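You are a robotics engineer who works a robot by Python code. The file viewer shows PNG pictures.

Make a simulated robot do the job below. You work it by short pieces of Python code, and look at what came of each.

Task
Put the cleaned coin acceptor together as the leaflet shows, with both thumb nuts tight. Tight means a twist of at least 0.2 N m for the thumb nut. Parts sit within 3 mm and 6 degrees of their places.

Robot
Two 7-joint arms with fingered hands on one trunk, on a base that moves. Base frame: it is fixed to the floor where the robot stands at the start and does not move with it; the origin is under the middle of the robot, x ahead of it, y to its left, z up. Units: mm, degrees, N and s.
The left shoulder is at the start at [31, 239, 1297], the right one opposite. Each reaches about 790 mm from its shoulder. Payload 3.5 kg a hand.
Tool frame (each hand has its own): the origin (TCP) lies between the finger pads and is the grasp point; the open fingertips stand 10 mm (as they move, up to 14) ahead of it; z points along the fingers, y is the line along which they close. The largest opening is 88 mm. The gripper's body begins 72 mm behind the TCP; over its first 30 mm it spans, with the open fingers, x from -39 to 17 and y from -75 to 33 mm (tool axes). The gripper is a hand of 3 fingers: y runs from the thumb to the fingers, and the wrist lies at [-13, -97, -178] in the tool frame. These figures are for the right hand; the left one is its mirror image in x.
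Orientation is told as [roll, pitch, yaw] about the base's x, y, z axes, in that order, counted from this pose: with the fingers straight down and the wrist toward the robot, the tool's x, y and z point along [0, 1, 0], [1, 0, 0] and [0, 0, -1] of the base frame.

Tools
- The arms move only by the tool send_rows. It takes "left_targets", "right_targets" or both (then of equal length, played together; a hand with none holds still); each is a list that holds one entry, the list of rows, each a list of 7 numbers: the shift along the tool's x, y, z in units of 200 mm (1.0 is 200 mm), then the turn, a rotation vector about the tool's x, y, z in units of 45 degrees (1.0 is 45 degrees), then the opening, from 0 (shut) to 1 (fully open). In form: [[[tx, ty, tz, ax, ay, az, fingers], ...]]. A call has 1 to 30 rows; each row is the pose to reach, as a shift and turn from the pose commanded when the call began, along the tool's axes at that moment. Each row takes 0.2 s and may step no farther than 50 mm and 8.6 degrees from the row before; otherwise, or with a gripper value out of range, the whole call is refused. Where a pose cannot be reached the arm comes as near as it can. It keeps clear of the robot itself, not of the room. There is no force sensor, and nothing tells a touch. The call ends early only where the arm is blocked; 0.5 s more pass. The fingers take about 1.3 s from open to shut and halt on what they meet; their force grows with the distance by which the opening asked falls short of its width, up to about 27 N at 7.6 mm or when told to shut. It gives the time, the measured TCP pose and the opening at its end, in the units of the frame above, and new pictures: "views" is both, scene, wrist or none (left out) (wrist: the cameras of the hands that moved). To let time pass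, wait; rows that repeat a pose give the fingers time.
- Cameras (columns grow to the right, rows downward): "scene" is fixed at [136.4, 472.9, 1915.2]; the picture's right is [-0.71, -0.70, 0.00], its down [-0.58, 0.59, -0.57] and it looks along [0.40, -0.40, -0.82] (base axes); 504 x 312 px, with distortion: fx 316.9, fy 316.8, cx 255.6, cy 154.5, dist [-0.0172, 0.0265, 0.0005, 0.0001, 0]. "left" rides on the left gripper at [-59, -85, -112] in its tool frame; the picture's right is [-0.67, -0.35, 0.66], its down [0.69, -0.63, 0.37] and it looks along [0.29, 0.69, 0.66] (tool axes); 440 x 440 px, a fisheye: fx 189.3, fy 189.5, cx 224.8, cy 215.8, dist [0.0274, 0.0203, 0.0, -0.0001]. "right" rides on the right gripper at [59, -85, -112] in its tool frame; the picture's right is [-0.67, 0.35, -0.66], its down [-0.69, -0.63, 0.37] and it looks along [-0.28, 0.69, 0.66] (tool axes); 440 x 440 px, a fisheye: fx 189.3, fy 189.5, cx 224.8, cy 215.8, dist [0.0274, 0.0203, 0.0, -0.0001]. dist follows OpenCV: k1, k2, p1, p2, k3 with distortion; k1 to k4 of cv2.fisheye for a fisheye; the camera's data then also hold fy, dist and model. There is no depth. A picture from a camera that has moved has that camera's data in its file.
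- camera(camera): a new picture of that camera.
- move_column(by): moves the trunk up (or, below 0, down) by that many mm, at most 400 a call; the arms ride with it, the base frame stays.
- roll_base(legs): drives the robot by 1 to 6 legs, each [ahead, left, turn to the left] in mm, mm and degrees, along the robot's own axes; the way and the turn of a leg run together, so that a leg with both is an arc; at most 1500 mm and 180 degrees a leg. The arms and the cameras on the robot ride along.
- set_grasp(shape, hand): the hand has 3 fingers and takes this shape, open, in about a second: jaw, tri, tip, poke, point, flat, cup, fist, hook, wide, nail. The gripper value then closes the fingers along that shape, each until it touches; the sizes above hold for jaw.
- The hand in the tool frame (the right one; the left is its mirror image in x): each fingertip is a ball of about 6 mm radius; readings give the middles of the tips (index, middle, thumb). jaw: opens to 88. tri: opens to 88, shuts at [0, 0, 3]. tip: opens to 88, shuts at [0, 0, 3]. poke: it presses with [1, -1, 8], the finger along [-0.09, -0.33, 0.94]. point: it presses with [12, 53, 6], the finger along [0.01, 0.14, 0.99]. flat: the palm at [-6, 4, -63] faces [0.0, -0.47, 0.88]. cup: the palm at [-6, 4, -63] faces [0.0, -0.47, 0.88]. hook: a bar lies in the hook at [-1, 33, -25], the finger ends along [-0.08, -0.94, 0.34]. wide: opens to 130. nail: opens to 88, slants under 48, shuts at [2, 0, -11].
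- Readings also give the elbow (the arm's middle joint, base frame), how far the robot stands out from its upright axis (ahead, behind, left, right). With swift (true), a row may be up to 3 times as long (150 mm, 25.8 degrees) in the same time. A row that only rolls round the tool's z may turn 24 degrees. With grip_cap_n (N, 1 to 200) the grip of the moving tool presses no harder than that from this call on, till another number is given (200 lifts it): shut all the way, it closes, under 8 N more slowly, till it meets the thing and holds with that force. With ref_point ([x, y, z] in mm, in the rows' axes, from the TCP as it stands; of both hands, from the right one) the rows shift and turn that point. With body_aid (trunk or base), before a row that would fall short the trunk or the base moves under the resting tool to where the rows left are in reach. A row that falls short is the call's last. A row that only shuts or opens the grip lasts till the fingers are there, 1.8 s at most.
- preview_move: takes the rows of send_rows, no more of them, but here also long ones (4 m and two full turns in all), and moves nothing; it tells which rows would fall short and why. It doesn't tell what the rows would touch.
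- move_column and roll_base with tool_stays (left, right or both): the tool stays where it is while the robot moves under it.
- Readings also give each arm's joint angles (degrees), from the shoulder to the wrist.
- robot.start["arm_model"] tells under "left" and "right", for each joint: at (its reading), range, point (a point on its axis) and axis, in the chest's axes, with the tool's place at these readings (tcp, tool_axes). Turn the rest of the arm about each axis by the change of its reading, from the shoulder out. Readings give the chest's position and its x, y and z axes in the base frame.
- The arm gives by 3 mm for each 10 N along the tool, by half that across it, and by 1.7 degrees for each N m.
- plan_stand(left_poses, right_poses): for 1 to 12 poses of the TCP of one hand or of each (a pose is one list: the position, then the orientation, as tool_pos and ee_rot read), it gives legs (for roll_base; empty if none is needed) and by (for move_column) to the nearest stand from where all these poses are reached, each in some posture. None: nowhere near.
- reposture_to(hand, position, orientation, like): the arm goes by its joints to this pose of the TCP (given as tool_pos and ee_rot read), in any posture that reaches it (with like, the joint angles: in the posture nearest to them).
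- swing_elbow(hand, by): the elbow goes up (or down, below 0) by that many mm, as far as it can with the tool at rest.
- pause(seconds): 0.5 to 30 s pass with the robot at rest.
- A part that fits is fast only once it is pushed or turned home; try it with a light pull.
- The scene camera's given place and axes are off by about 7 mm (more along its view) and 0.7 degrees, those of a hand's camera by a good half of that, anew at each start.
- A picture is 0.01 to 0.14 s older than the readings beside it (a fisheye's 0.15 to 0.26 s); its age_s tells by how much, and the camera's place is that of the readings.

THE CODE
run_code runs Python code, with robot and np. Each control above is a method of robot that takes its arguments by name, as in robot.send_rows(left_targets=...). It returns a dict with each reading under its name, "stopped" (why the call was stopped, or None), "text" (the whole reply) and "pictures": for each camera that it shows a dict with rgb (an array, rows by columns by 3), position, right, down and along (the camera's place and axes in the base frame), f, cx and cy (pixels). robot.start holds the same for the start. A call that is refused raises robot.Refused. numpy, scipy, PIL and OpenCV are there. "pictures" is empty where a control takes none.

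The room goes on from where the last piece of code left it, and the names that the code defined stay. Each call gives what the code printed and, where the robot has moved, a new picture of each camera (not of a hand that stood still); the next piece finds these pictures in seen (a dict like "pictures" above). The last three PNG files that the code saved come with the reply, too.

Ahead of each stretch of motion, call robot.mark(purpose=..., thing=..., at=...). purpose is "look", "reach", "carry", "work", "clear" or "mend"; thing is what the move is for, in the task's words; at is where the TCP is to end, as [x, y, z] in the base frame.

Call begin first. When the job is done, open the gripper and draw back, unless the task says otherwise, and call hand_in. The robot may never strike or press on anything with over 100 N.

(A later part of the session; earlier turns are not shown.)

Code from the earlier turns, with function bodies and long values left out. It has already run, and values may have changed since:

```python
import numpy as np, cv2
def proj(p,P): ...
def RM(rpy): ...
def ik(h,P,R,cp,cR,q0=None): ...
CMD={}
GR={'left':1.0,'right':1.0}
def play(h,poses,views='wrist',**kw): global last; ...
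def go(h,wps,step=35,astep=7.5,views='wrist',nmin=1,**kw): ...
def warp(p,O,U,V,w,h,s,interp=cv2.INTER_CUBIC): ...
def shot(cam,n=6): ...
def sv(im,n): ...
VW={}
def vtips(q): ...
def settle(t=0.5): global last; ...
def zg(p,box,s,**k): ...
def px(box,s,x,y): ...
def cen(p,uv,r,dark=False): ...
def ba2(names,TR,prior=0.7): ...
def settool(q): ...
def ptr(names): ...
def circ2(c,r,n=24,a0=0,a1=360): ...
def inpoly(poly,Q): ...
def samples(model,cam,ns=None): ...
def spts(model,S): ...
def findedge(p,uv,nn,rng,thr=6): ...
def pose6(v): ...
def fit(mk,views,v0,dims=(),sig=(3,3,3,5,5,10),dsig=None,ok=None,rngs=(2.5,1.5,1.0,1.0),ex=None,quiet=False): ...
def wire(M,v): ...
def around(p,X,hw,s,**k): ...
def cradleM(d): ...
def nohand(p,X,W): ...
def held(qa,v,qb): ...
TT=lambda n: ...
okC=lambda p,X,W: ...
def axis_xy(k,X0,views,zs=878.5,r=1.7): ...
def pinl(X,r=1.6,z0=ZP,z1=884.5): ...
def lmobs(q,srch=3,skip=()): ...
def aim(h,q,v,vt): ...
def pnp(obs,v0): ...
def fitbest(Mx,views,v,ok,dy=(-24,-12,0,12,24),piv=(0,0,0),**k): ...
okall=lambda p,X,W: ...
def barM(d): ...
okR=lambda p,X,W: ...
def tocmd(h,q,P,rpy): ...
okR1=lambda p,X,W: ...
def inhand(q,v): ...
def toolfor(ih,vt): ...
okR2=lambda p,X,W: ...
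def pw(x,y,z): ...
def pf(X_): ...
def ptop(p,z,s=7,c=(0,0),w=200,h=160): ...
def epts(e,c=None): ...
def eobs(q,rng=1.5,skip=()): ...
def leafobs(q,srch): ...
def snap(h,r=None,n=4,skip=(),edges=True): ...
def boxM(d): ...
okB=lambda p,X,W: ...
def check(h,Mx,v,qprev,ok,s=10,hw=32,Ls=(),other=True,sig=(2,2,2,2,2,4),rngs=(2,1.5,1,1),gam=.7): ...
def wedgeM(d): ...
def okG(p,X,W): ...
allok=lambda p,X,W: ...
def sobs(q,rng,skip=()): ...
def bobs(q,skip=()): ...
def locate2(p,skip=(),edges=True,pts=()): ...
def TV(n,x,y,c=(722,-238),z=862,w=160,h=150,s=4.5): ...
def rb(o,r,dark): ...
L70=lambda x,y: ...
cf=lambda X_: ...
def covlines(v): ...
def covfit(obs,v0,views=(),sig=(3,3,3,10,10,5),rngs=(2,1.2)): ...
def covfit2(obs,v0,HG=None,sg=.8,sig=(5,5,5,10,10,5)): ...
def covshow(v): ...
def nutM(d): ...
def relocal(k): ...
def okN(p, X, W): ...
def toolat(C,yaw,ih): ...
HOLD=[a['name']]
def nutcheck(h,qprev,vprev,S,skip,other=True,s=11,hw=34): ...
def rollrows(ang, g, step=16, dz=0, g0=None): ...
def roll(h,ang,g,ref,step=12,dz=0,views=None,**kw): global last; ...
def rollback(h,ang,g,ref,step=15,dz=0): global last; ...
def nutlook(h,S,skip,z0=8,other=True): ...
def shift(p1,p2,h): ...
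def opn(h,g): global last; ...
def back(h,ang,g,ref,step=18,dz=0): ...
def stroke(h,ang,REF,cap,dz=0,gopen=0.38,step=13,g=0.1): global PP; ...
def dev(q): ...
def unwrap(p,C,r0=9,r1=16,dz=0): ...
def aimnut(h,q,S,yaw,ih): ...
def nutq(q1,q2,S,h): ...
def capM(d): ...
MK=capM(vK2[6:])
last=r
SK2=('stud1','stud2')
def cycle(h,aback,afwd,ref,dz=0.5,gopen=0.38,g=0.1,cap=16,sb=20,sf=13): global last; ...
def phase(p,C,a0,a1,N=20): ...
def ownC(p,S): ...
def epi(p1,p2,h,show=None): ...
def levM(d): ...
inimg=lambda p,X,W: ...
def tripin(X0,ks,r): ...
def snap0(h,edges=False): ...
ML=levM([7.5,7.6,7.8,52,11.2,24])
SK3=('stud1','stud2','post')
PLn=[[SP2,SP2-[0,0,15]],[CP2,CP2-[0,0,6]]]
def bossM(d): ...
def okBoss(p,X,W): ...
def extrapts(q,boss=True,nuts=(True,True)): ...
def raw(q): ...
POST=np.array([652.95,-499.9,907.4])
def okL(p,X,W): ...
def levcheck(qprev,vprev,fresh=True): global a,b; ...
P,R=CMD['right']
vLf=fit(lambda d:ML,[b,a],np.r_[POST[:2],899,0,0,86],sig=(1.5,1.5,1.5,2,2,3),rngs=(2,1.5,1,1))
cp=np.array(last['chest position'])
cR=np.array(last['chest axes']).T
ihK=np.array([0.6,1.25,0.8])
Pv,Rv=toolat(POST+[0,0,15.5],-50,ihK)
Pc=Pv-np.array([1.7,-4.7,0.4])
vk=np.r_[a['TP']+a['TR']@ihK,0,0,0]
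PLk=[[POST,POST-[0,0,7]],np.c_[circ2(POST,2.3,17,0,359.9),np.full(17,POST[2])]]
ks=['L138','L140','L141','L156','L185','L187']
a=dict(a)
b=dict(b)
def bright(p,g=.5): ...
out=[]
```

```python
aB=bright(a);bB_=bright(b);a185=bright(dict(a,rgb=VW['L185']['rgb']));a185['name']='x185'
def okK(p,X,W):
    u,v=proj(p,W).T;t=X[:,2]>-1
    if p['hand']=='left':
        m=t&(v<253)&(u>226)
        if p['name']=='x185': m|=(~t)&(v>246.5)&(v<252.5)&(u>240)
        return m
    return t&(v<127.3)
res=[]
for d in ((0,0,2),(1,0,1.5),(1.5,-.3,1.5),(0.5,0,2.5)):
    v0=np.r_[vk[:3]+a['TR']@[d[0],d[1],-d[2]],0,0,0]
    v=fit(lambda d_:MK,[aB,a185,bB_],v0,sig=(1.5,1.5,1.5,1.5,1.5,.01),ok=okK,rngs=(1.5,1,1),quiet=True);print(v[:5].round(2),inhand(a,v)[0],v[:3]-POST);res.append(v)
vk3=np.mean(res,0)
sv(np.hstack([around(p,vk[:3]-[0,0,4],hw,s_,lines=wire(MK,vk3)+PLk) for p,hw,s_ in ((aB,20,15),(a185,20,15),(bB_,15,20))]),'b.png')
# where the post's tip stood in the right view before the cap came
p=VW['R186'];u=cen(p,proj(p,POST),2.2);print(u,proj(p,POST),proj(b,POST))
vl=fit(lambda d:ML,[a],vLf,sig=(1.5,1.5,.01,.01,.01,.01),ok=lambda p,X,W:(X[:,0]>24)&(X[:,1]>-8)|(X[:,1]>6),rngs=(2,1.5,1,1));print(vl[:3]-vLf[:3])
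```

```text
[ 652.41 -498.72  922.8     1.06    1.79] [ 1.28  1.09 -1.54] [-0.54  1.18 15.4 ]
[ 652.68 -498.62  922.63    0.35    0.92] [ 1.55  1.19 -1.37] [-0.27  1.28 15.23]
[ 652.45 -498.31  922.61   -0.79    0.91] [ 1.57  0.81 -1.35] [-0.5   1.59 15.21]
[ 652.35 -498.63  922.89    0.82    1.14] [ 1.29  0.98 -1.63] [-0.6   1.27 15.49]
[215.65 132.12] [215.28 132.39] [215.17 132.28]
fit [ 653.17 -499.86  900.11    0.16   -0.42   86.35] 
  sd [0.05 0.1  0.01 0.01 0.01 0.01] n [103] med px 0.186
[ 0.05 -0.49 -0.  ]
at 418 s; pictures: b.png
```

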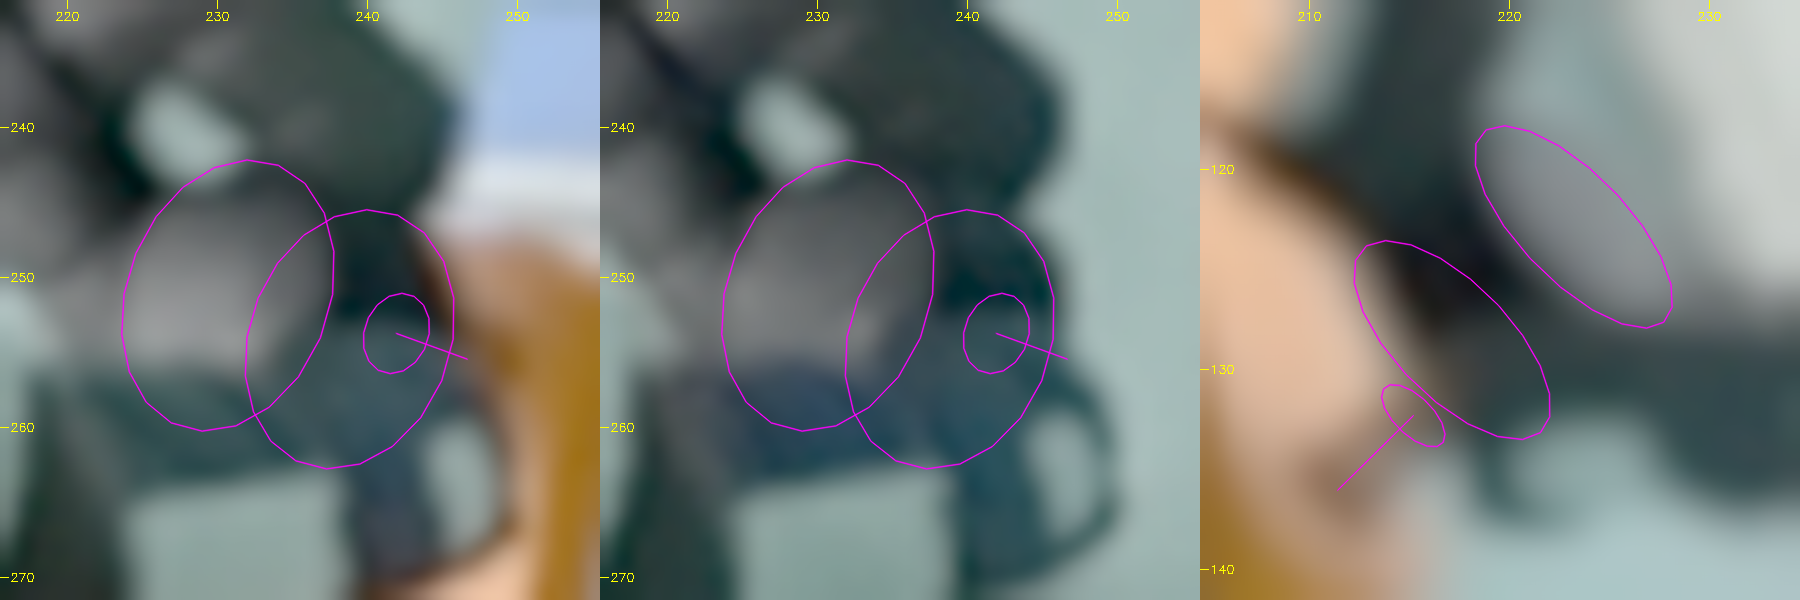

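```python
POST=np.array([653.05,-499.8,907.4]);ihK=inhand(a,vk3)[0]
def capcheck(ih,s=15):
    global a,b
    a=snap('left',n=8,skip=SK3);b=snap('right',n=8,skip=SK3);A,B=bright(a),bright(b)
    v0=np.r_[a['TP']+a['TR']@ih,0,0,0];c0=proj(b,v0[:3])
    def ok(p,X,W):
        u,v=proj(p,W).T;t=X[:,2]>-1
        return t&(v<253)&(u>226) if p['hand']=='left' else t&(v<c0[1]+3.8)
    v=fit(lambda d_:MK,[A,B],v0,sig=(1,1,1.5,1.5,1.5,.01),ok=ok,rngs=(1.5,1,1),quiet=True)
    print('by hand',v0[:3]-POST,'fit',v[:3]-POST,v[3:5],'in hand',inhand(a,v)[0],last['left_fingertips'],last['left_finger_gap'])
    sv(np.hstack([around(p,v[:3]-[0,0,5],hw,s_,lines=wire(MK,v)+PLk) for p,hw,s_ in ((A,24,16),(B,16,24))]),'b.png');return v
P,R=CMD['left']
r=go('left',[(P+np.r_[POST[:2]-vk3[:2],-3.4],None)],views=None);settle(0.6)
vk4=capcheck(ihK)
```

```text
left t 418.1 pos [ 651.  -499.6  916.1] err [ 0.44 -3.74 -3.8 ] rot [0.3, 0.5, -50.1] gap 6.4 q [90.9, 10.4, -86.5, 76.5, 73.5, -56.3, 64.3]  
L189 n 11 vis tcp [ 651.38 -499.46  917.48] [  0.35   0.15 -49.9 ] | vis-cmd [ 0.82 -3.6  -2.42] vis-read [0.38 0.04 1.38]
   lm {'tabR': [0.3, 0.2]} {'front': -0.1, 'back': -0.1, 'rwall': -0.2, 'lwin': -0.1, 'bback': -0.1} {'cradle': 0.15, 'red': 0.33, 'green': 0.56}
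R190 n 24 vis tcp [ 598.42 -624.18  907.96] [ 0.28 -0.03 35.11] | vis-cmd [-0.58 -5.18 -0.04] vis-read [-1.08 -1.18  0.06]
   lm {'tabR': [-0.2, -0.0]} {'front': 0.2, 'back': -0.6, 'rshort': -0.1, 'rwall': -0.0, 'lwin': 0.0, 'bback': -0.1} {'cradle': 0.23, 'red': 0.4}
by hand [ 0.07  0.47 11.56] fit [ 0.39  0.68 11.67] [ 1.02 -0.72] in hand [ 1.8   1.06 -1.58] [[-7.4, 5.8, 3.1], [8.4, 7.0, 4.4], [-0.1, -9.7, 2.1]] 6.4
at 419 s; pictures: scene, left, b.png
```

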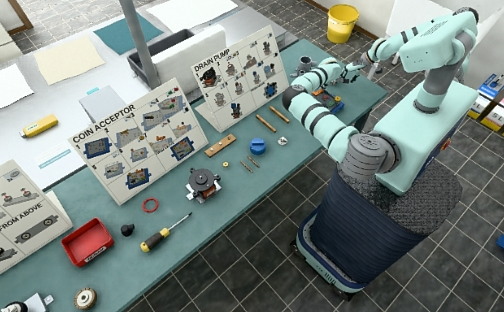

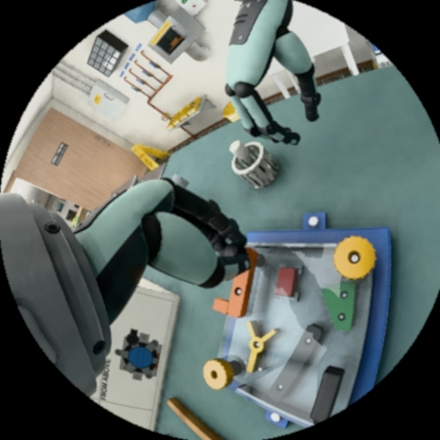

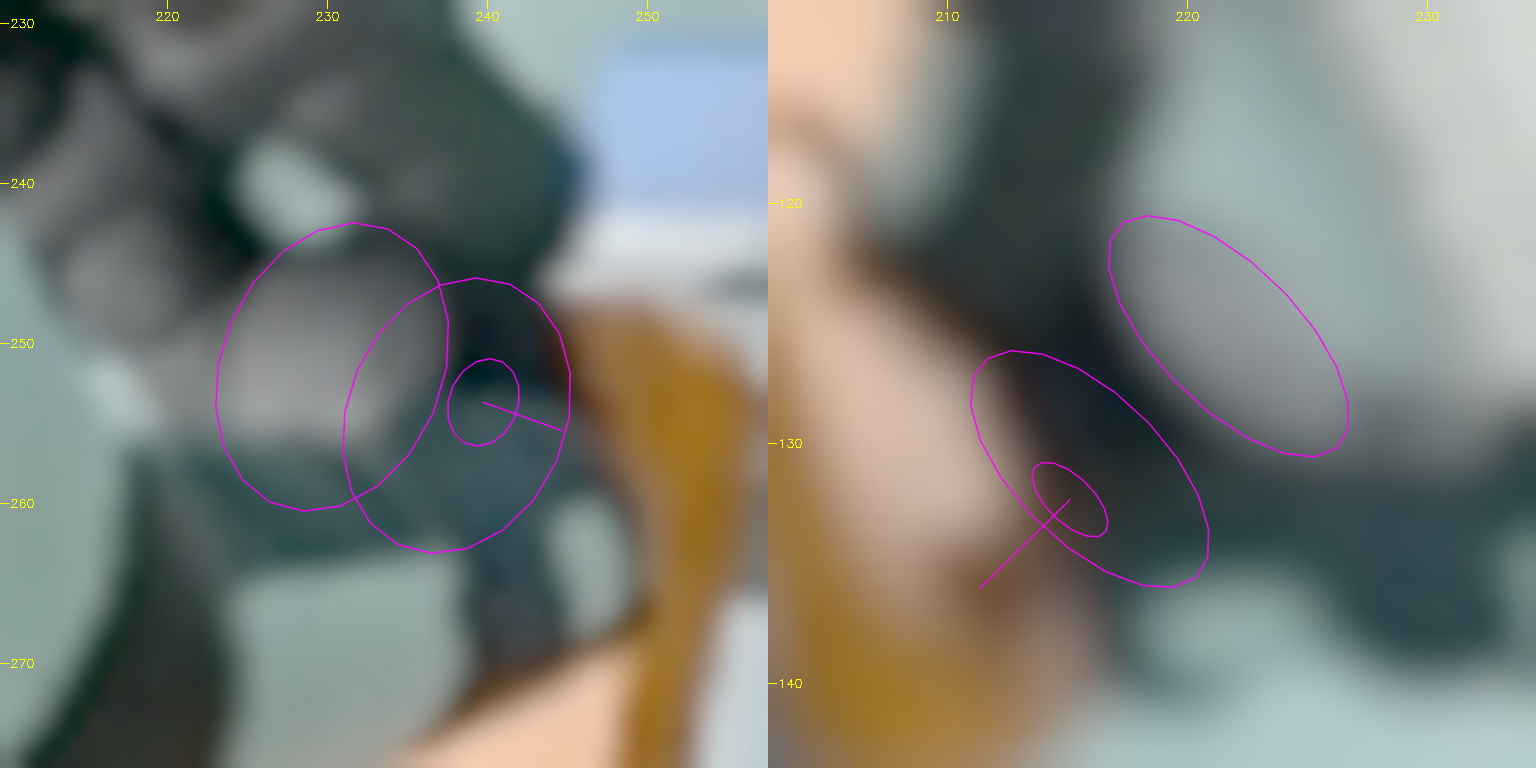

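```python
ihK=np.array([1.6,1.0,-1.55])
P,R=CMD['left']
r=go('left',[(P+[-0.2,-0.55,-0.6],None),(P+[-0.2,-0.55,-4.5],None)],step=1.6,views=None);settle(0.6)
vk5=capcheck(ihK)
```

```text
left t 419.7 pos [ 651.  -498.9  913.3] err [ 0.64 -2.49 -2.1 ] rot [0.2, 0.3, -50.2] gap 7.2 q [90.6, 10.0, -86.7, 76.0, 73.1, -56.1, 64.2]  
L191 n 11 vis tcp [ 651.73 -500.36  913.96] [  0.36   0.16 -49.9 ] | vis-cmd [ 1.37 -3.95 -1.44] vis-read [ 0.83 -1.46  0.66]
   lm {'tabR': [0.3, 0.4]} {'front': -0.1, 'back': -0.1, 'rwall': -0.3, 'lwin': -0.1, 'bback': -0.1} {'cradle': 0.19, 'red': 0.22, 'green': 0.55}
R192 n 25 vis tcp [ 598.51 -624.16  907.97] [ 0.29 -0.02 35.11] | vis-cmd [-0.49 -5.16 -0.03] vis-read [-0.99 -1.16  0.07]
   lm {'tabR': [-0.5, -0.2]} {'front': 0.2, 'back': -0.6, 'rshort': -0.1, 'rwall': -0.1, 'lwin': 0.0, 'bback': -0.1} {'cradle': 0.19, 'red': 0.59}
by hand [ 0.55 -0.3   8.12] fit [ 1.08 -0.37  8.05] [ 2.1  -2.31] in hand [ 1.97  1.39 -1.48] [[-8.2, 6.3, 2.8], [7.4, 7.5, 3.2], [-1.4, -10.0, 2.0]] 7.2
at 420 s; pictures: scene, left, b.png
```

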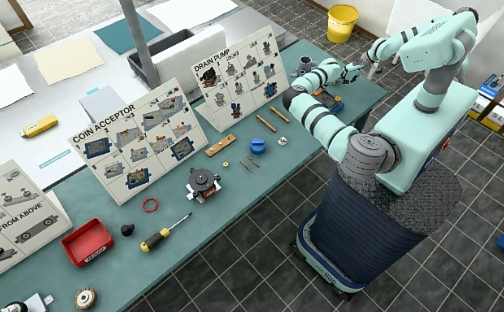

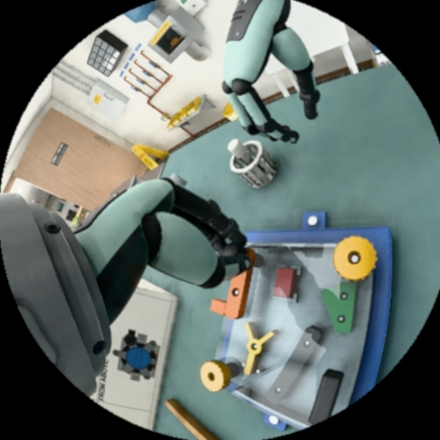

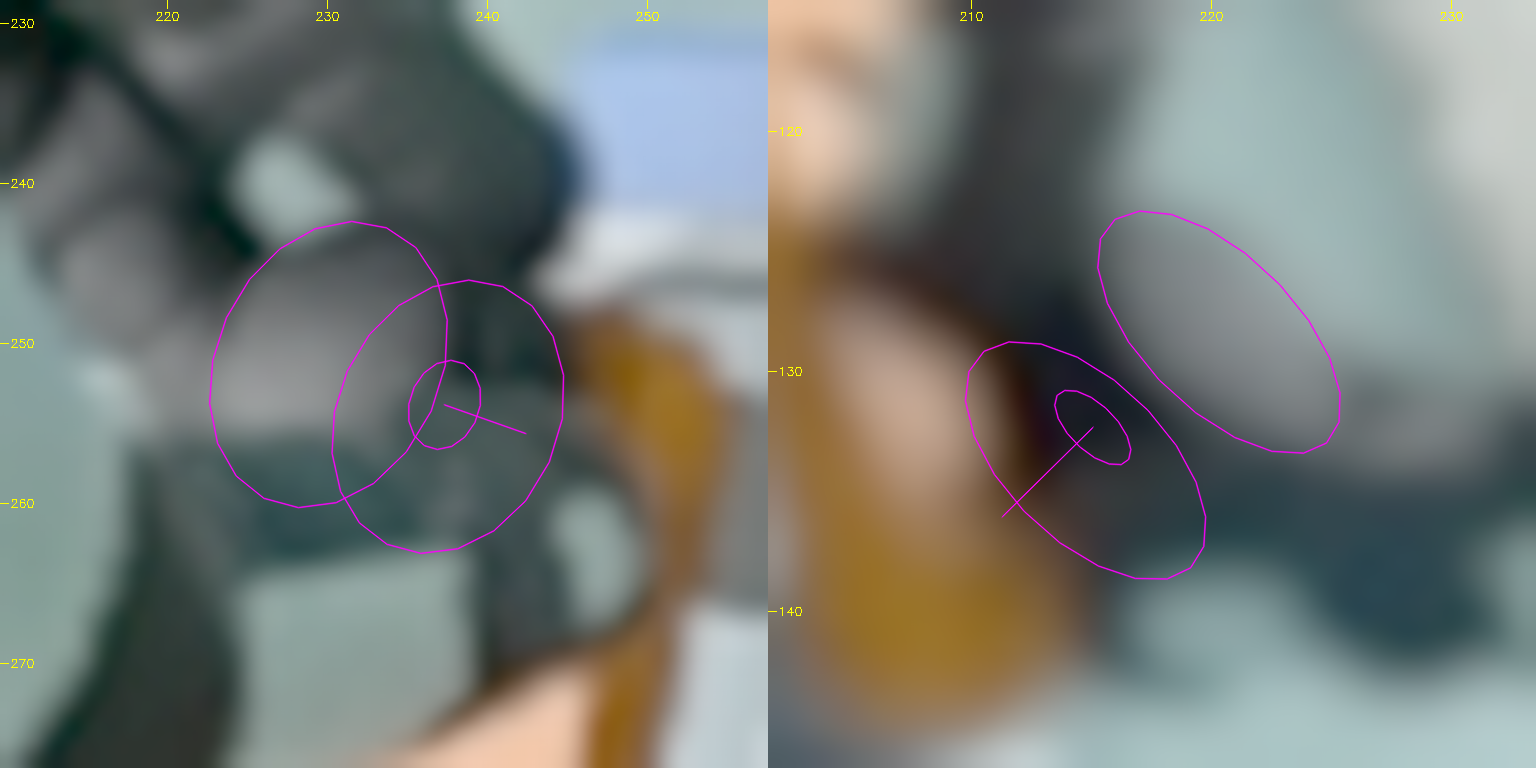

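```python
robot.mark(purpose='work',thing='cap',at=[652,-500,911])
P,R=CMD['left']
r=go('left',[(P+[-0.5,0.2,-2.6],None)],step=1.4,views=None);settle(0.6)
vk6=capcheck(ihK)
```

```text
left t 421.3 pos [ 650.4 -498.3  911. ] err [ 0.54 -2.09 -1.8 ] rot [0.5, 0.4, -50.1] gap 7.4 q [90.2, 10.0, -86.8, 76.3, 72.5, -56.0, 64.5]  
L193 n 10 vis tcp [ 651.37 -499.88  911.34] [  0.38   0.16 -49.88] | vis-cmd [ 1.5  -3.68 -1.46] vis-read [ 0.87 -1.58  0.04]
   lm {'tabR': [0.3, 0.2]} {'front': -0.1, 'back': -0.1, 'rwall': -0.2, 'lwin': -0.2, 'bback': -0.1} {'cradle': 0.11, 'red': 0.18, 'green': 0.6}
R194 n 27 vis tcp [ 598.53 -624.28  907.85] [ 0.28 -0.02 35.09] | vis-cmd [-0.47 -5.28 -0.15] vis-read [-1.07 -1.18  0.05]
   lm {'tabR': [-0.6, -0.2]} {'front': 0.3, 'back': -0.7, 'rshort': -0.0, 'rwall': -0.1, 'lwin': -0.0, 'bback': -0.1} {'cradle': 0.18, 'red': 0.5}
by hand [0.18 0.17 5.5 ] fit [ 0.64 -0.14  5.61] [ 0.63 -2.9 ] in hand [ 1.75  1.54 -1.67] [[-8.2, 6.3, 2.8], [7.4, 7.5, 3.2], [-1.4, -10.0, 2.0]] 7.4
at 422 s; pictures: scene, b.png
```

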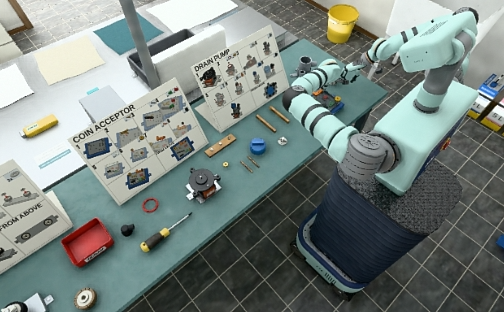

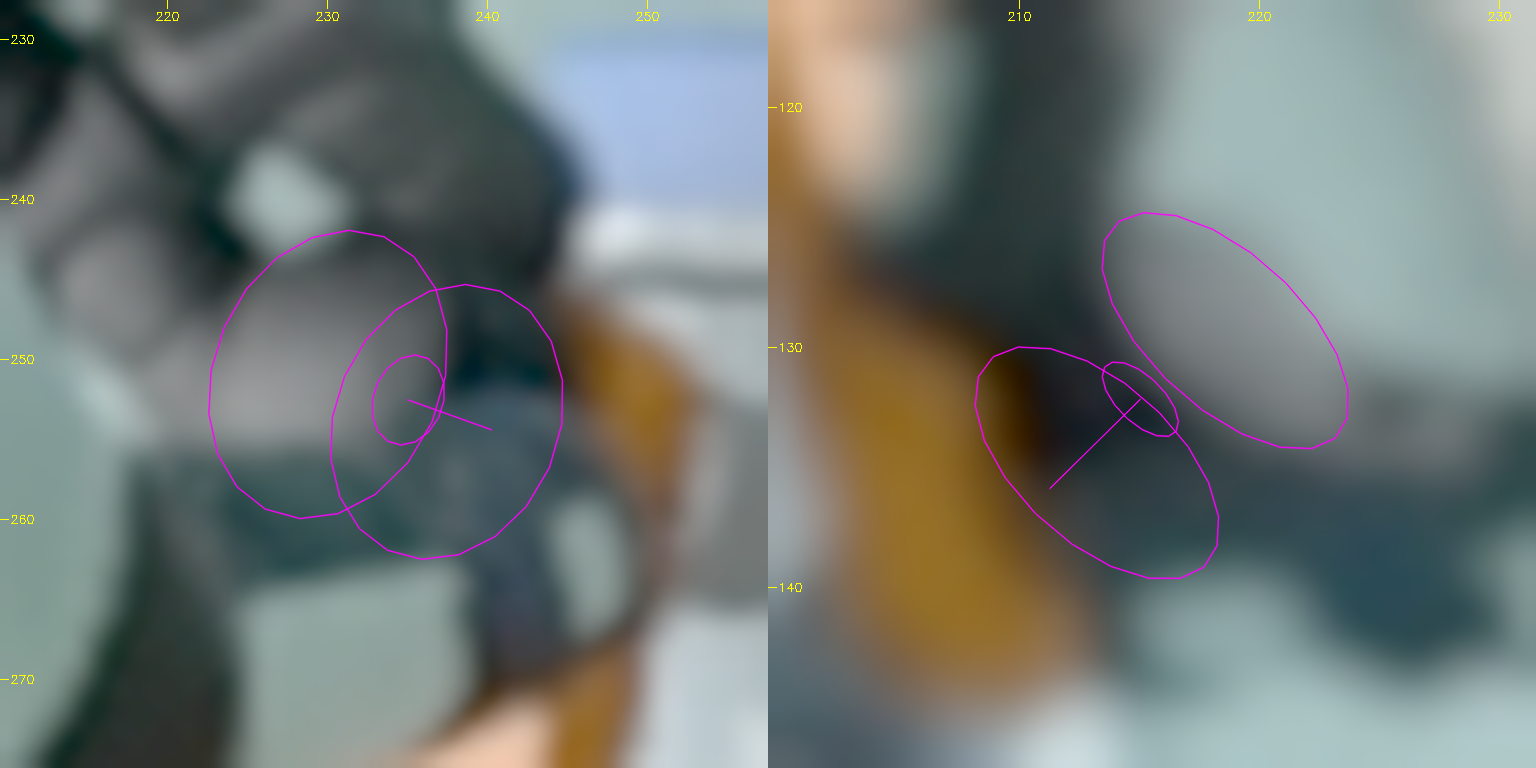

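```python
opn('left',0.27)
P,R=CMD['left']
r=go('left',[(P+[0,0,26],None)],step=13,views=None);settle(0.6)
def caplook(z0=4):
    global a,b
    a=snap('left',n=8,skip=SK3);b=snap('right',n=8,skip=SK3);A,B=bright(a,.6),bright(b,.6);HOLD[0]=a['name']
    ok=lambda p,X,W:okN(p,X,W)
    o=[fit(lambda d_:MK,[A,B],[*(POST+[0,0,z]),0,0,0],sig=(1,1,1.5,2,2,.01),ok=ok,rngs=(1.5,1,1),quiet=True) for z in (z0-1,z0+1)]
    for v in o: print('cap top - post tip',v[:3]-POST,v[3:5])
    v=np.mean(o,0)
    sv(np.hstack([around(p,v[:3]-[0,0,5],hw,s_,lines=wire(MK,v)+[wire(ML,vLf)[0]]) for p,hw,s_ in ((A,24,16),(B,16,24))]),'b.png')
    sv(np.hstack([around(p,v[:3]-[0,0,5],hw,s_) for p,hw,s_ in ((A,24,16),(B,16,24))]),'c.png');return v
vk7=caplook(4.5)
```

```text
left t 424.0 pos [ 650.  -499.3  936.8] err [ 0.14 -3.09 -2.  ] rot [0.2, 0.3, -50.1] gap 23.1 q [92.6, 11.6, -85.2, 78.3, 75.7, -58.3, 64.7]  
L195 n 14 vis tcp [ 651.03 -499.24  936.97] [  0.33   0.46 -49.88] | vis-cmd [ 1.17 -3.03 -1.83] vis-read [ 0.83 -0.04  0.37]
   lm {'tabR': [0.2, 0.0]} {'front': -0.1, 'back': -0.1, 'rwall': -0.2, 'lwin': -0.4, 'bback': -0.0, 'bleft': 0.6} {'cradle': 0.16, 'red': 0.22, 'green': 0.36}
R196 n 28 vis tcp [ 598.51 -624.18  908.  ] [ 0.26 -0.03 35.1 ] | vis-cmd [-0.49 -5.18 -0.  ] vis-read [-0.89 -1.18  0.1 ]
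   lm {'tabR': [-0.2, 0.0]} {'front': 0.3, 'back': -0.8, 'rshort': -0.1, 'rwall': -0.0, 'lwin': 0.0, 'bback': -0.1} {'cradle': 0.29, 'red': 0.49}
cap top - post tip [-0.63 -0.15  4.27] [ 0.14 -2.15]
cap top - post tip [-0.79 -0.16  4.46] [-0.13 -1.9 ]
at 425 s; pictures: scene, left, b.png, c.png
```

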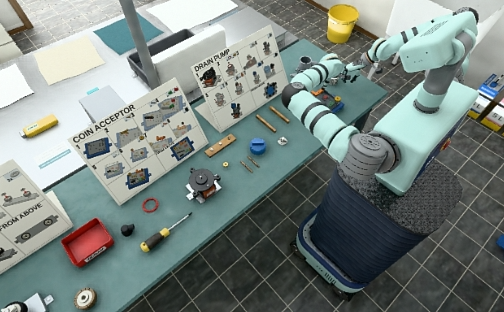

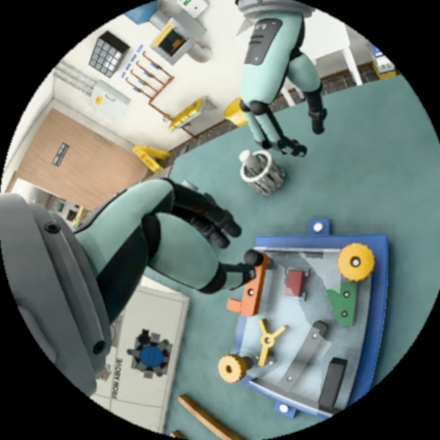

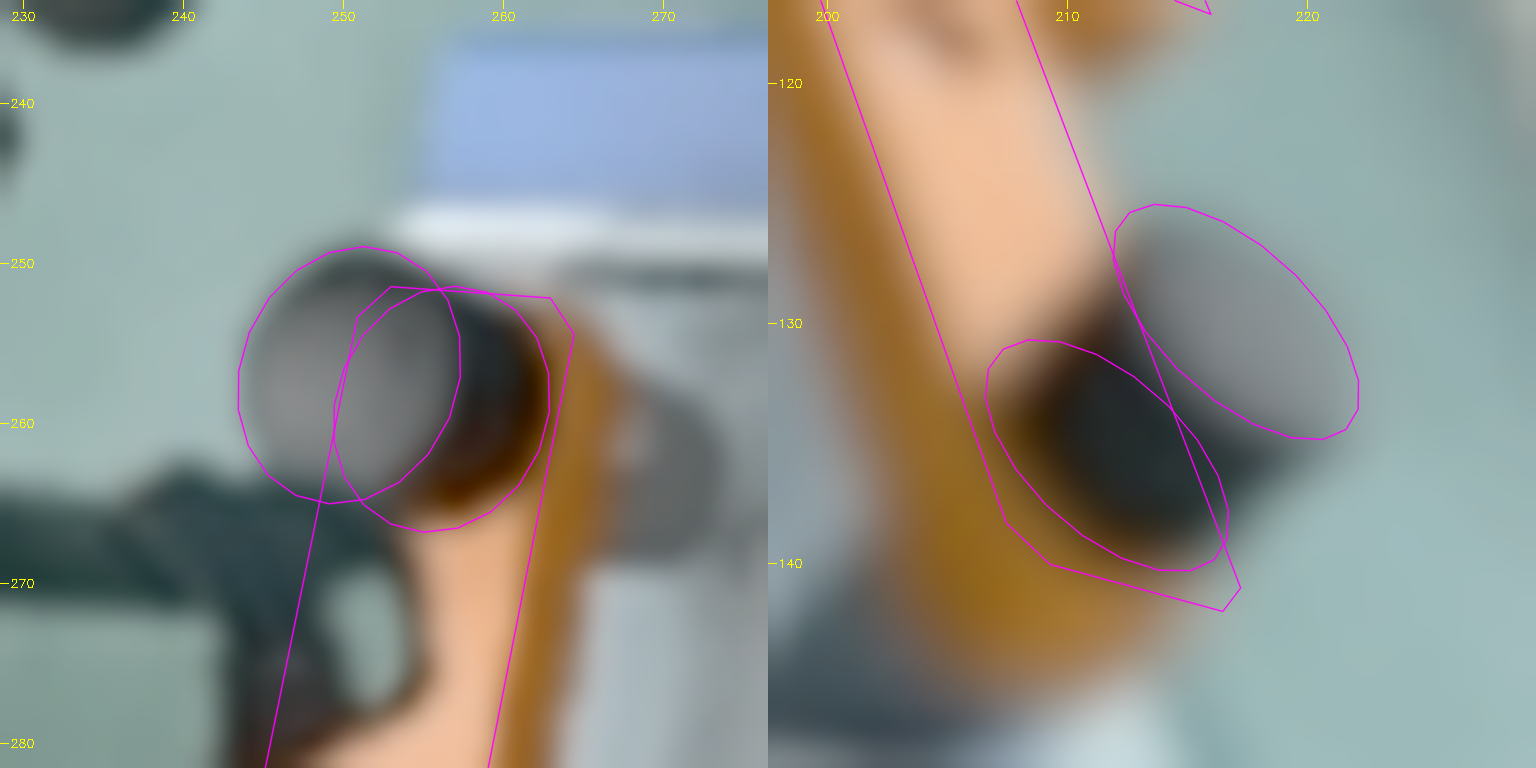

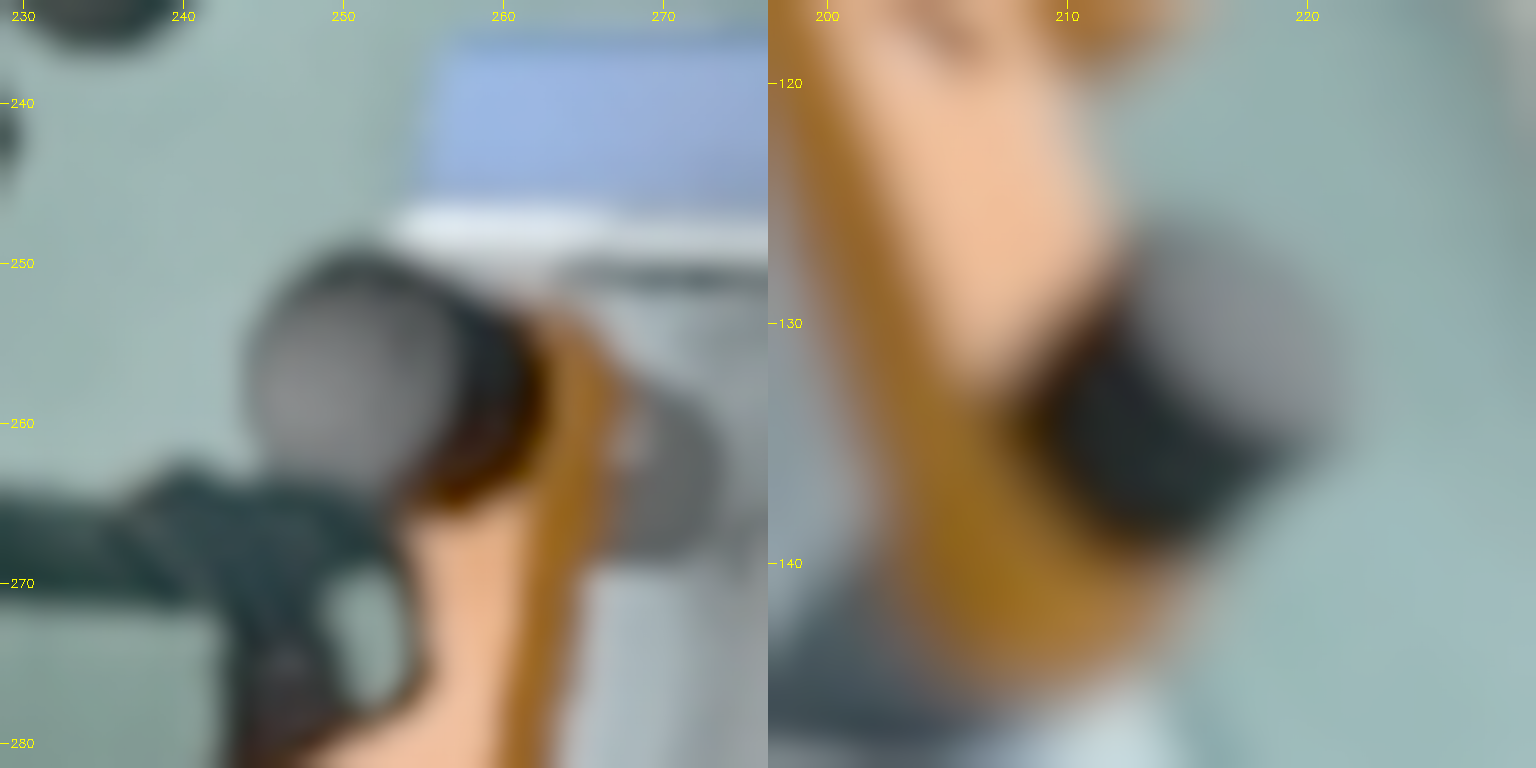

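```python
robot.mark(purpose='work',thing='cap',at=[653,-500,918])
r=robot.set_grasp(shape='poke',hand='left');last=r;GR['left']=1.0;settle(0.5)
print(last['left_fingertips'],last['left_finger_gap'],last['left_tool_pos'])
a=snap('left',skip=SK3);b=snap('right',skip=SK3)
pp=a['TP']+a['TR']@[-1,-1,8];print('press point - cap top',pp-vk7[:3],vtips(a))
sv(np.hstack([around(p,pp-[0,0,5],hw,s_,lines=wire(MK,vk7),marks=[pp],circ=[(t,6) for t in vtips(a)],gam=.6) for p,hw,s_ in ((a,48,9),(b,36,12))]),'b.png')
```

```text
[[-1.8, 0.7, 3.0], [7.9, -3.6, -38.7], [-6.0, -1.5, -33.5]] 0.0 [650.2, -499.2, 936.5]
L197 n 14 vis tcp [ 651.08 -499.22  936.86] [  0.35   0.49 -49.87] | vis-cmd [ 1.21 -3.02 -1.94] vis-read [ 0.88 -0.02  0.36]
   lm {'tabR': [0.2, 0.1]} {'front': -0.1, 'back': -0.0, 'rwall': -0.2, 'lwin': -0.4, 'bback': 0.0, 'bleft': 0.6} {'cradle': 0.18, 'red': 0.19, 'green': 0.39}
R198 n 14 vis tcp [ 598.15 -624.2   908.15] [ 0.21  0.01 35.06] | vis-cmd [-0.85 -5.2   0.15] vis-read [-1.25 -1.2   0.25]
   lm {'tabR': [0.0, 0.0]} {'front': 0.1, 'back': -0.8, 'rshort': -0.0, 'rwall': 0.0, 'lwin': 0.1, 'bback': 0.1} {'cradle': 0.23, 'red': 0.43}
press point - cap top [-2.68  0.94 17.1 ] [array([ 650.15, -500.89,  933.84]), array([ 654.83, -491.79,  975.64]), array([ 645.55, -502.3 ,  970.33])]
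at 427 s; pictures: scene, left, b.png
```

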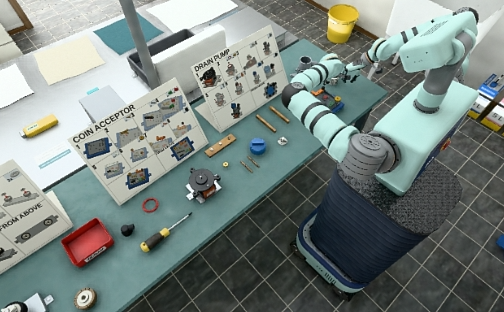

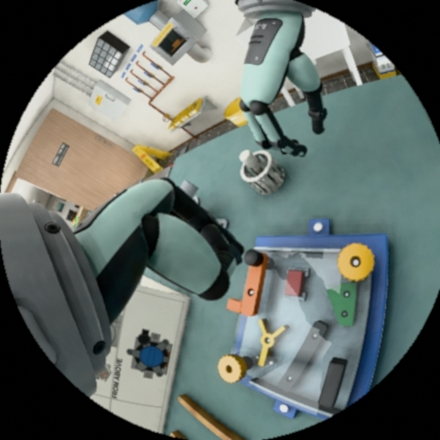

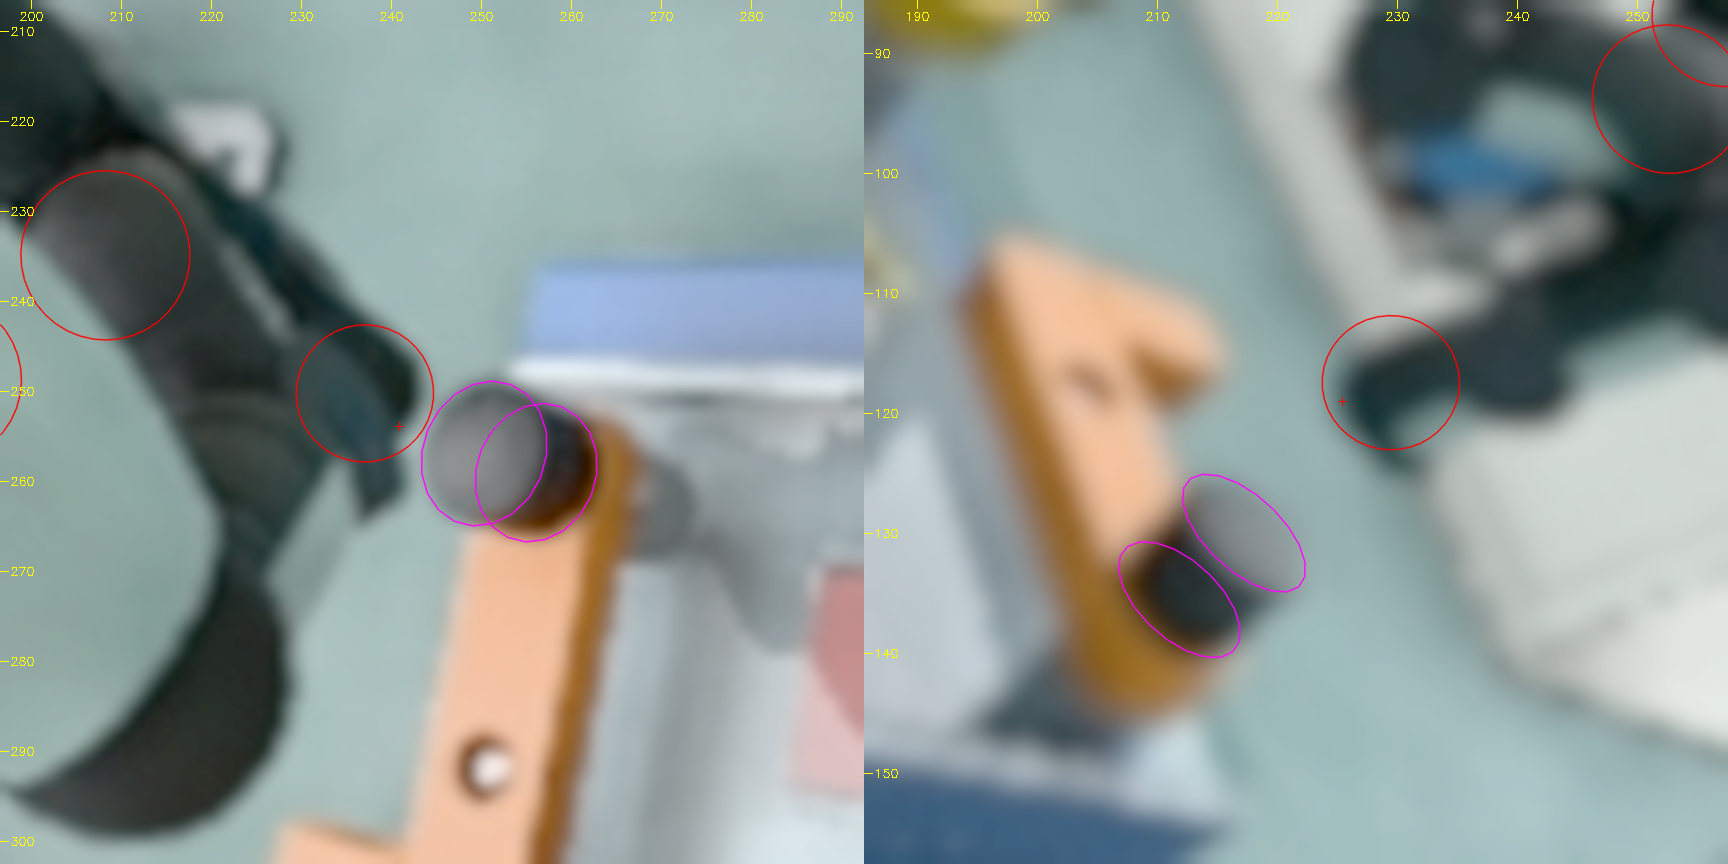

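```python
ball=vtips(a)[0];tgt=np.array([652.7,-499.85])+np.array([-0.64,0.77])*0.8;dxy=tgt-ball[:2];print(dxy)
P,R=CMD['left'];a0p=a
wp=[(P+np.r_[dxy*f,-z],R,1.0) for f,z in ((.6,5),(1,11),(1,15),(1,17),(1,19),(1,21),(1,22.8))]
r=play('left',wp,views=None);settle(0.6)
a=snap('left',n=6,skip=SK3);b=snap('right',n=6,skip=SK3)
print(last['left_fingertips'],'give',dev(a)[0]-dev(a0p)[0],'ball',vtips(a)[0]-POST)
sv(np.hstack([around(p,vk7[:3]-[0,0,2],hw,s_,lines=wire(MK,vk7),circ=[(vtips(a)[0],5.3)],gam=.6) for p,hw,s_ in ((a,27,16),(b,18,24))]),'b.png')
sv(np.hstack([around(p,vk7[:3]-[0,0,2],hw,s_,gam=.6) for p,hw,s_ in ((a,27,16),(b,18,24))]),'c.png')
```

```text
[2.04 1.65]
left t 428.4 pos [ 653.1 -500.   923.3] err [ 1.2  -5.45  7.3 ] rot [0.1, -0.4, -49.9] gap 0.0 q [90.8, 10.5, -85.7, 76.2, 73.5, -56.4, 63.7]  
L199 n 13 vis tcp [ 654.08 -500.28  923.15] [  0.15  -0.48 -49.78] | vis-cmd [ 2.18 -5.73  7.15] vis-read [ 1.18 -0.28 -0.25]
   lm {'tabR': [0.3, 0.3]} {'front': -0.0, 'back': -0.1, 'rwall': -0.2, 'lwin': -0.1, 'bback': 0.0, 'bleft': -0.1} {'cradle': 0.16, 'red': 0.27, 'green': 0.4}
R200 n 20 vis tcp [ 597.6  -624.    908.21] [ 0.22 -0.01 35.1 ] | vis-cmd [-1.4  -5.    0.21] vis-read [-0.6  -2.3  -0.19]
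   lm {'tabR': [-0.2, -0.0]} {'front': 0.1, 'back': -0.7, 'rshort': -0.0, 'rwall': 0.0, 'lwin': 0.0, 'bback': -0.1} {'cradle': 0.23, 'red': 0.46}
[[-1.8, -1.2, 2.4], [7.9, -3.6, -38.7], [-4.7, -2.4, -34.7]] give [-1.    2.7  -9.09] ball [-1.1  -0.74 13.33]
at 429 s; pictures: scene, left, b.png, c.png
```

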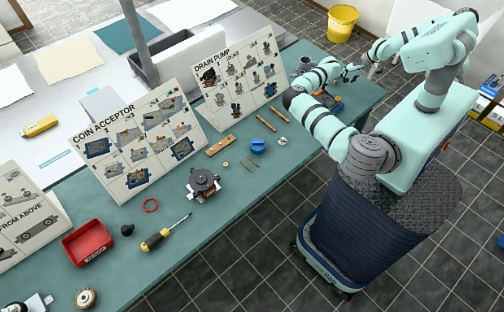

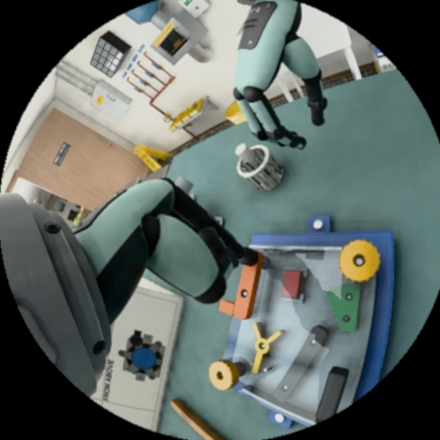

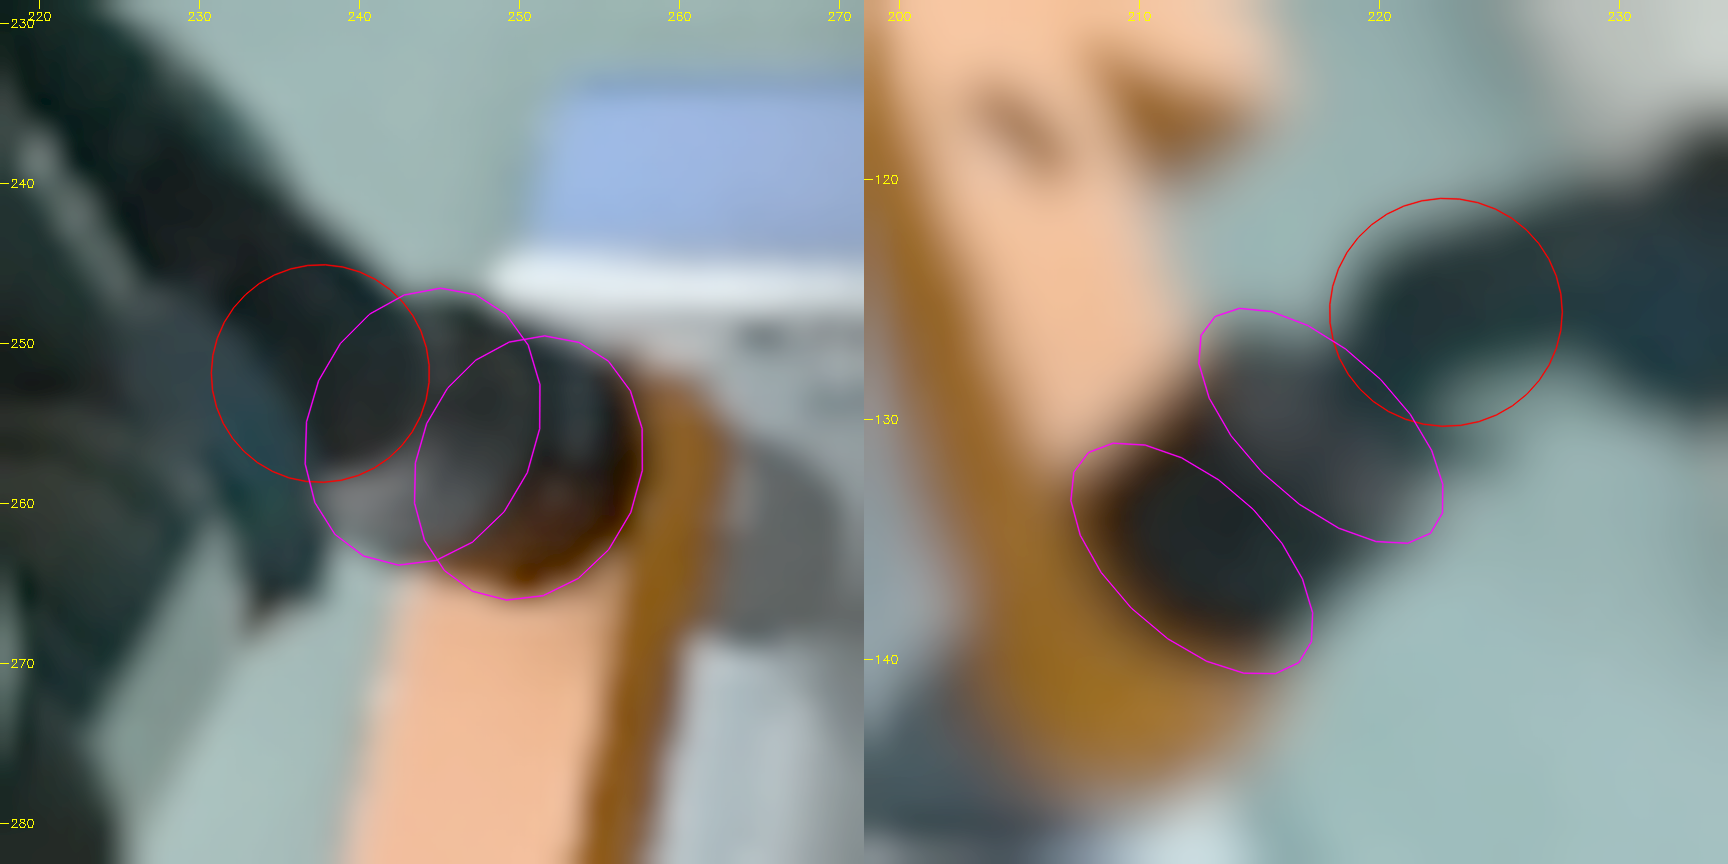

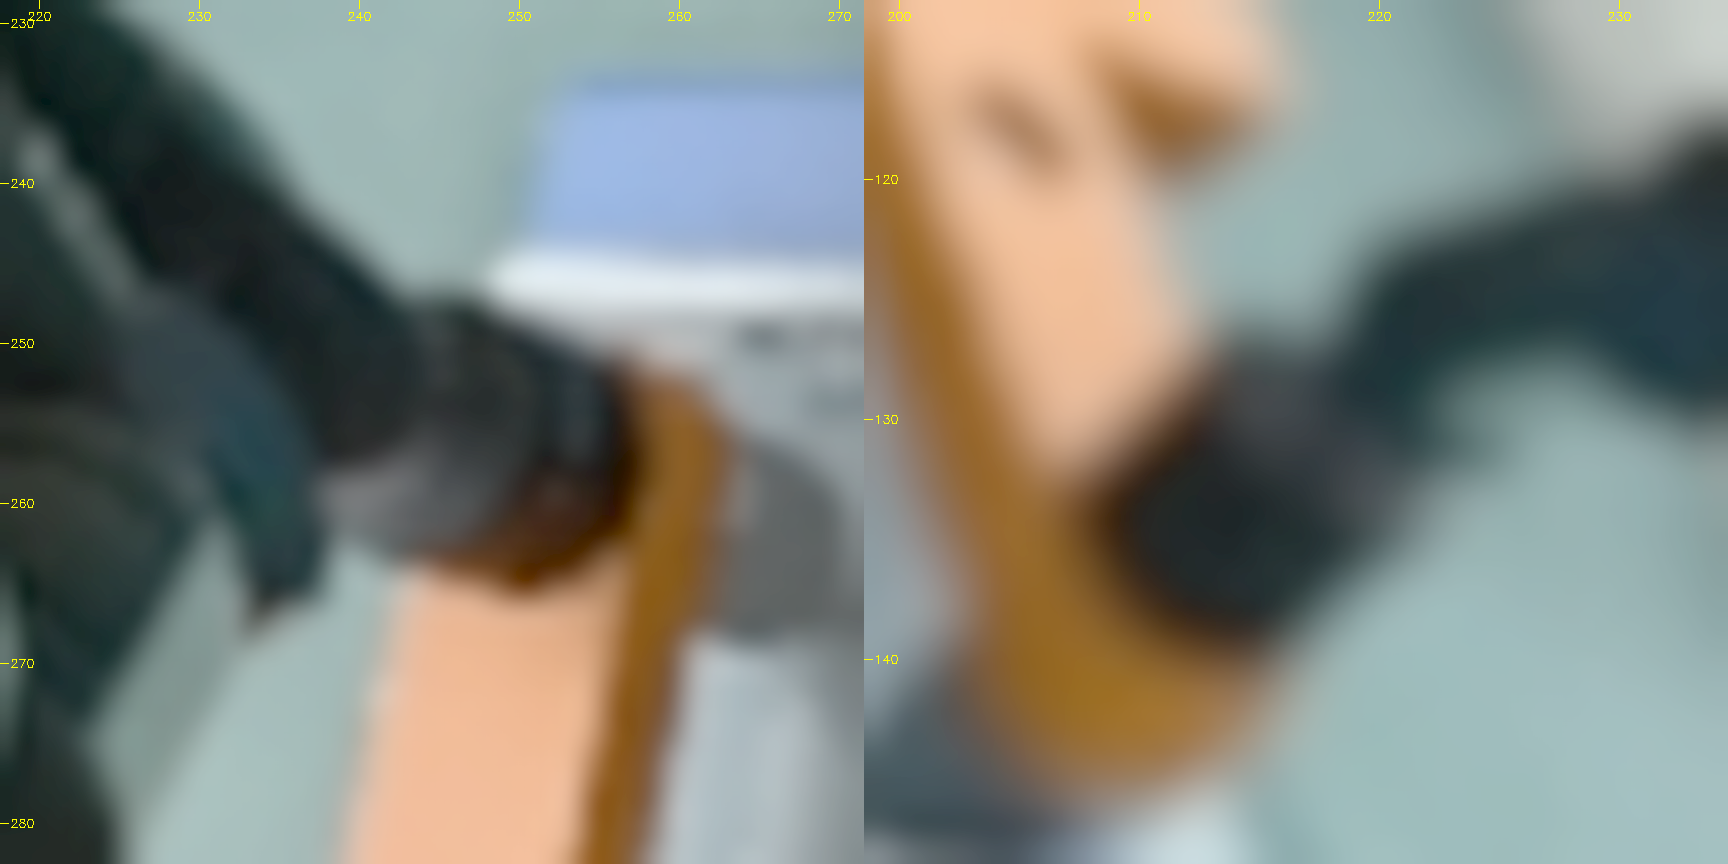

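```python
P,R=CMD['left']
r=go('left',[(P+[0,0,26],None)],step=13,views=None);settle(0.6)
bPrev=VW['R196'];aPrev=VW['L195']
vk8=caplook(4.0)
def side(p): # view on an upright plane through the post, facing the camera
    d=POST[:2]-p['position'][:2];d/=np.linalg.norm(d);U=np.array([d[1],-d[0],0.]);return warp(p,POST+[0,0,14]-U*16,U,[0,0,-1],32,32,16,cv2.INTER_LANCZOS4)
ims=[side(bright(p,.6)) for p in (VW['R186'],bPrev,b)]
for im in ims:
    for z in (0,4,-7.3): cv2.line(im,(0,int((14-z)*16)),(40,int((14-z)*16)),(255,0,0),1)
sv(np.hstack(ims),'a.png')
for p in (bPrev,b):
    g=side(p).astype(float)[:,200:312].mean(1);gs=g.sum(1);dg=np.gradient(gs);i=np.argmin(dg[150:300])+150;dr=np.gradient(g[:,0]);j=np.argmax(dr[330:480])+330
    print(p['name'],'front top edge z',14-i/16,'front bottom edge z',14-j/16)
```

```text
left t 429.9 pos [ 651.6 -498.8  941.5] err [-0.3  -4.25 -0.5 ] rot [0.4, 0.1, -50.2] gap 0.0 q [92.6, 11.8, -84.6, 78.4, 75.9, -58.7, 64.5]  
L201 n 14 vis tcp [ 652.27 -499.42  940.54] [  0.27   0.32 -49.85] | vis-cmd [ 0.36 -4.87 -1.46] vis-read [ 0.27 -0.52 -0.56]
   lm {'tabR': [0.2, 0.1]} {'front': -0.1, 'back': -0.0, 'rwall': -0.2, 'lwin': -0.5, 'bback': 0.0, 'bleft': 0.8} {'cradle': 0.16, 'red': 0.21, 'green': 0.35}
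R202 n 12 vis tcp [ 598.27 -624.27  908.31] [ 0.21  0.01 35.08] | vis-cmd [-0.73 -5.27  0.31] vis-read [-0.63 -1.27  1.21]
   lm {'tabR': [-0.1, -0.0]} {'front': 0.1, 'back': -0.8, 'rshort': -0.0, 'rwall': 0.0, 'lwin': 0.1, 'bback': -0.1} {'cradle': 0.2, 'red': 0.42}
cap top - post tip [ 0.12 -0.16  4.58] [-0.34 -1.04]
cap top - post tip [ 0.04 -0.13  4.78] [ 0.09 -0.96]
R196 front top edge z -0.125 front bottom edge z -10.375
R202 front top edge z 0.6875 front bottom edge z -10.1875
at 430 s; pictures: scene, left, b.png, c.png, a.png
```

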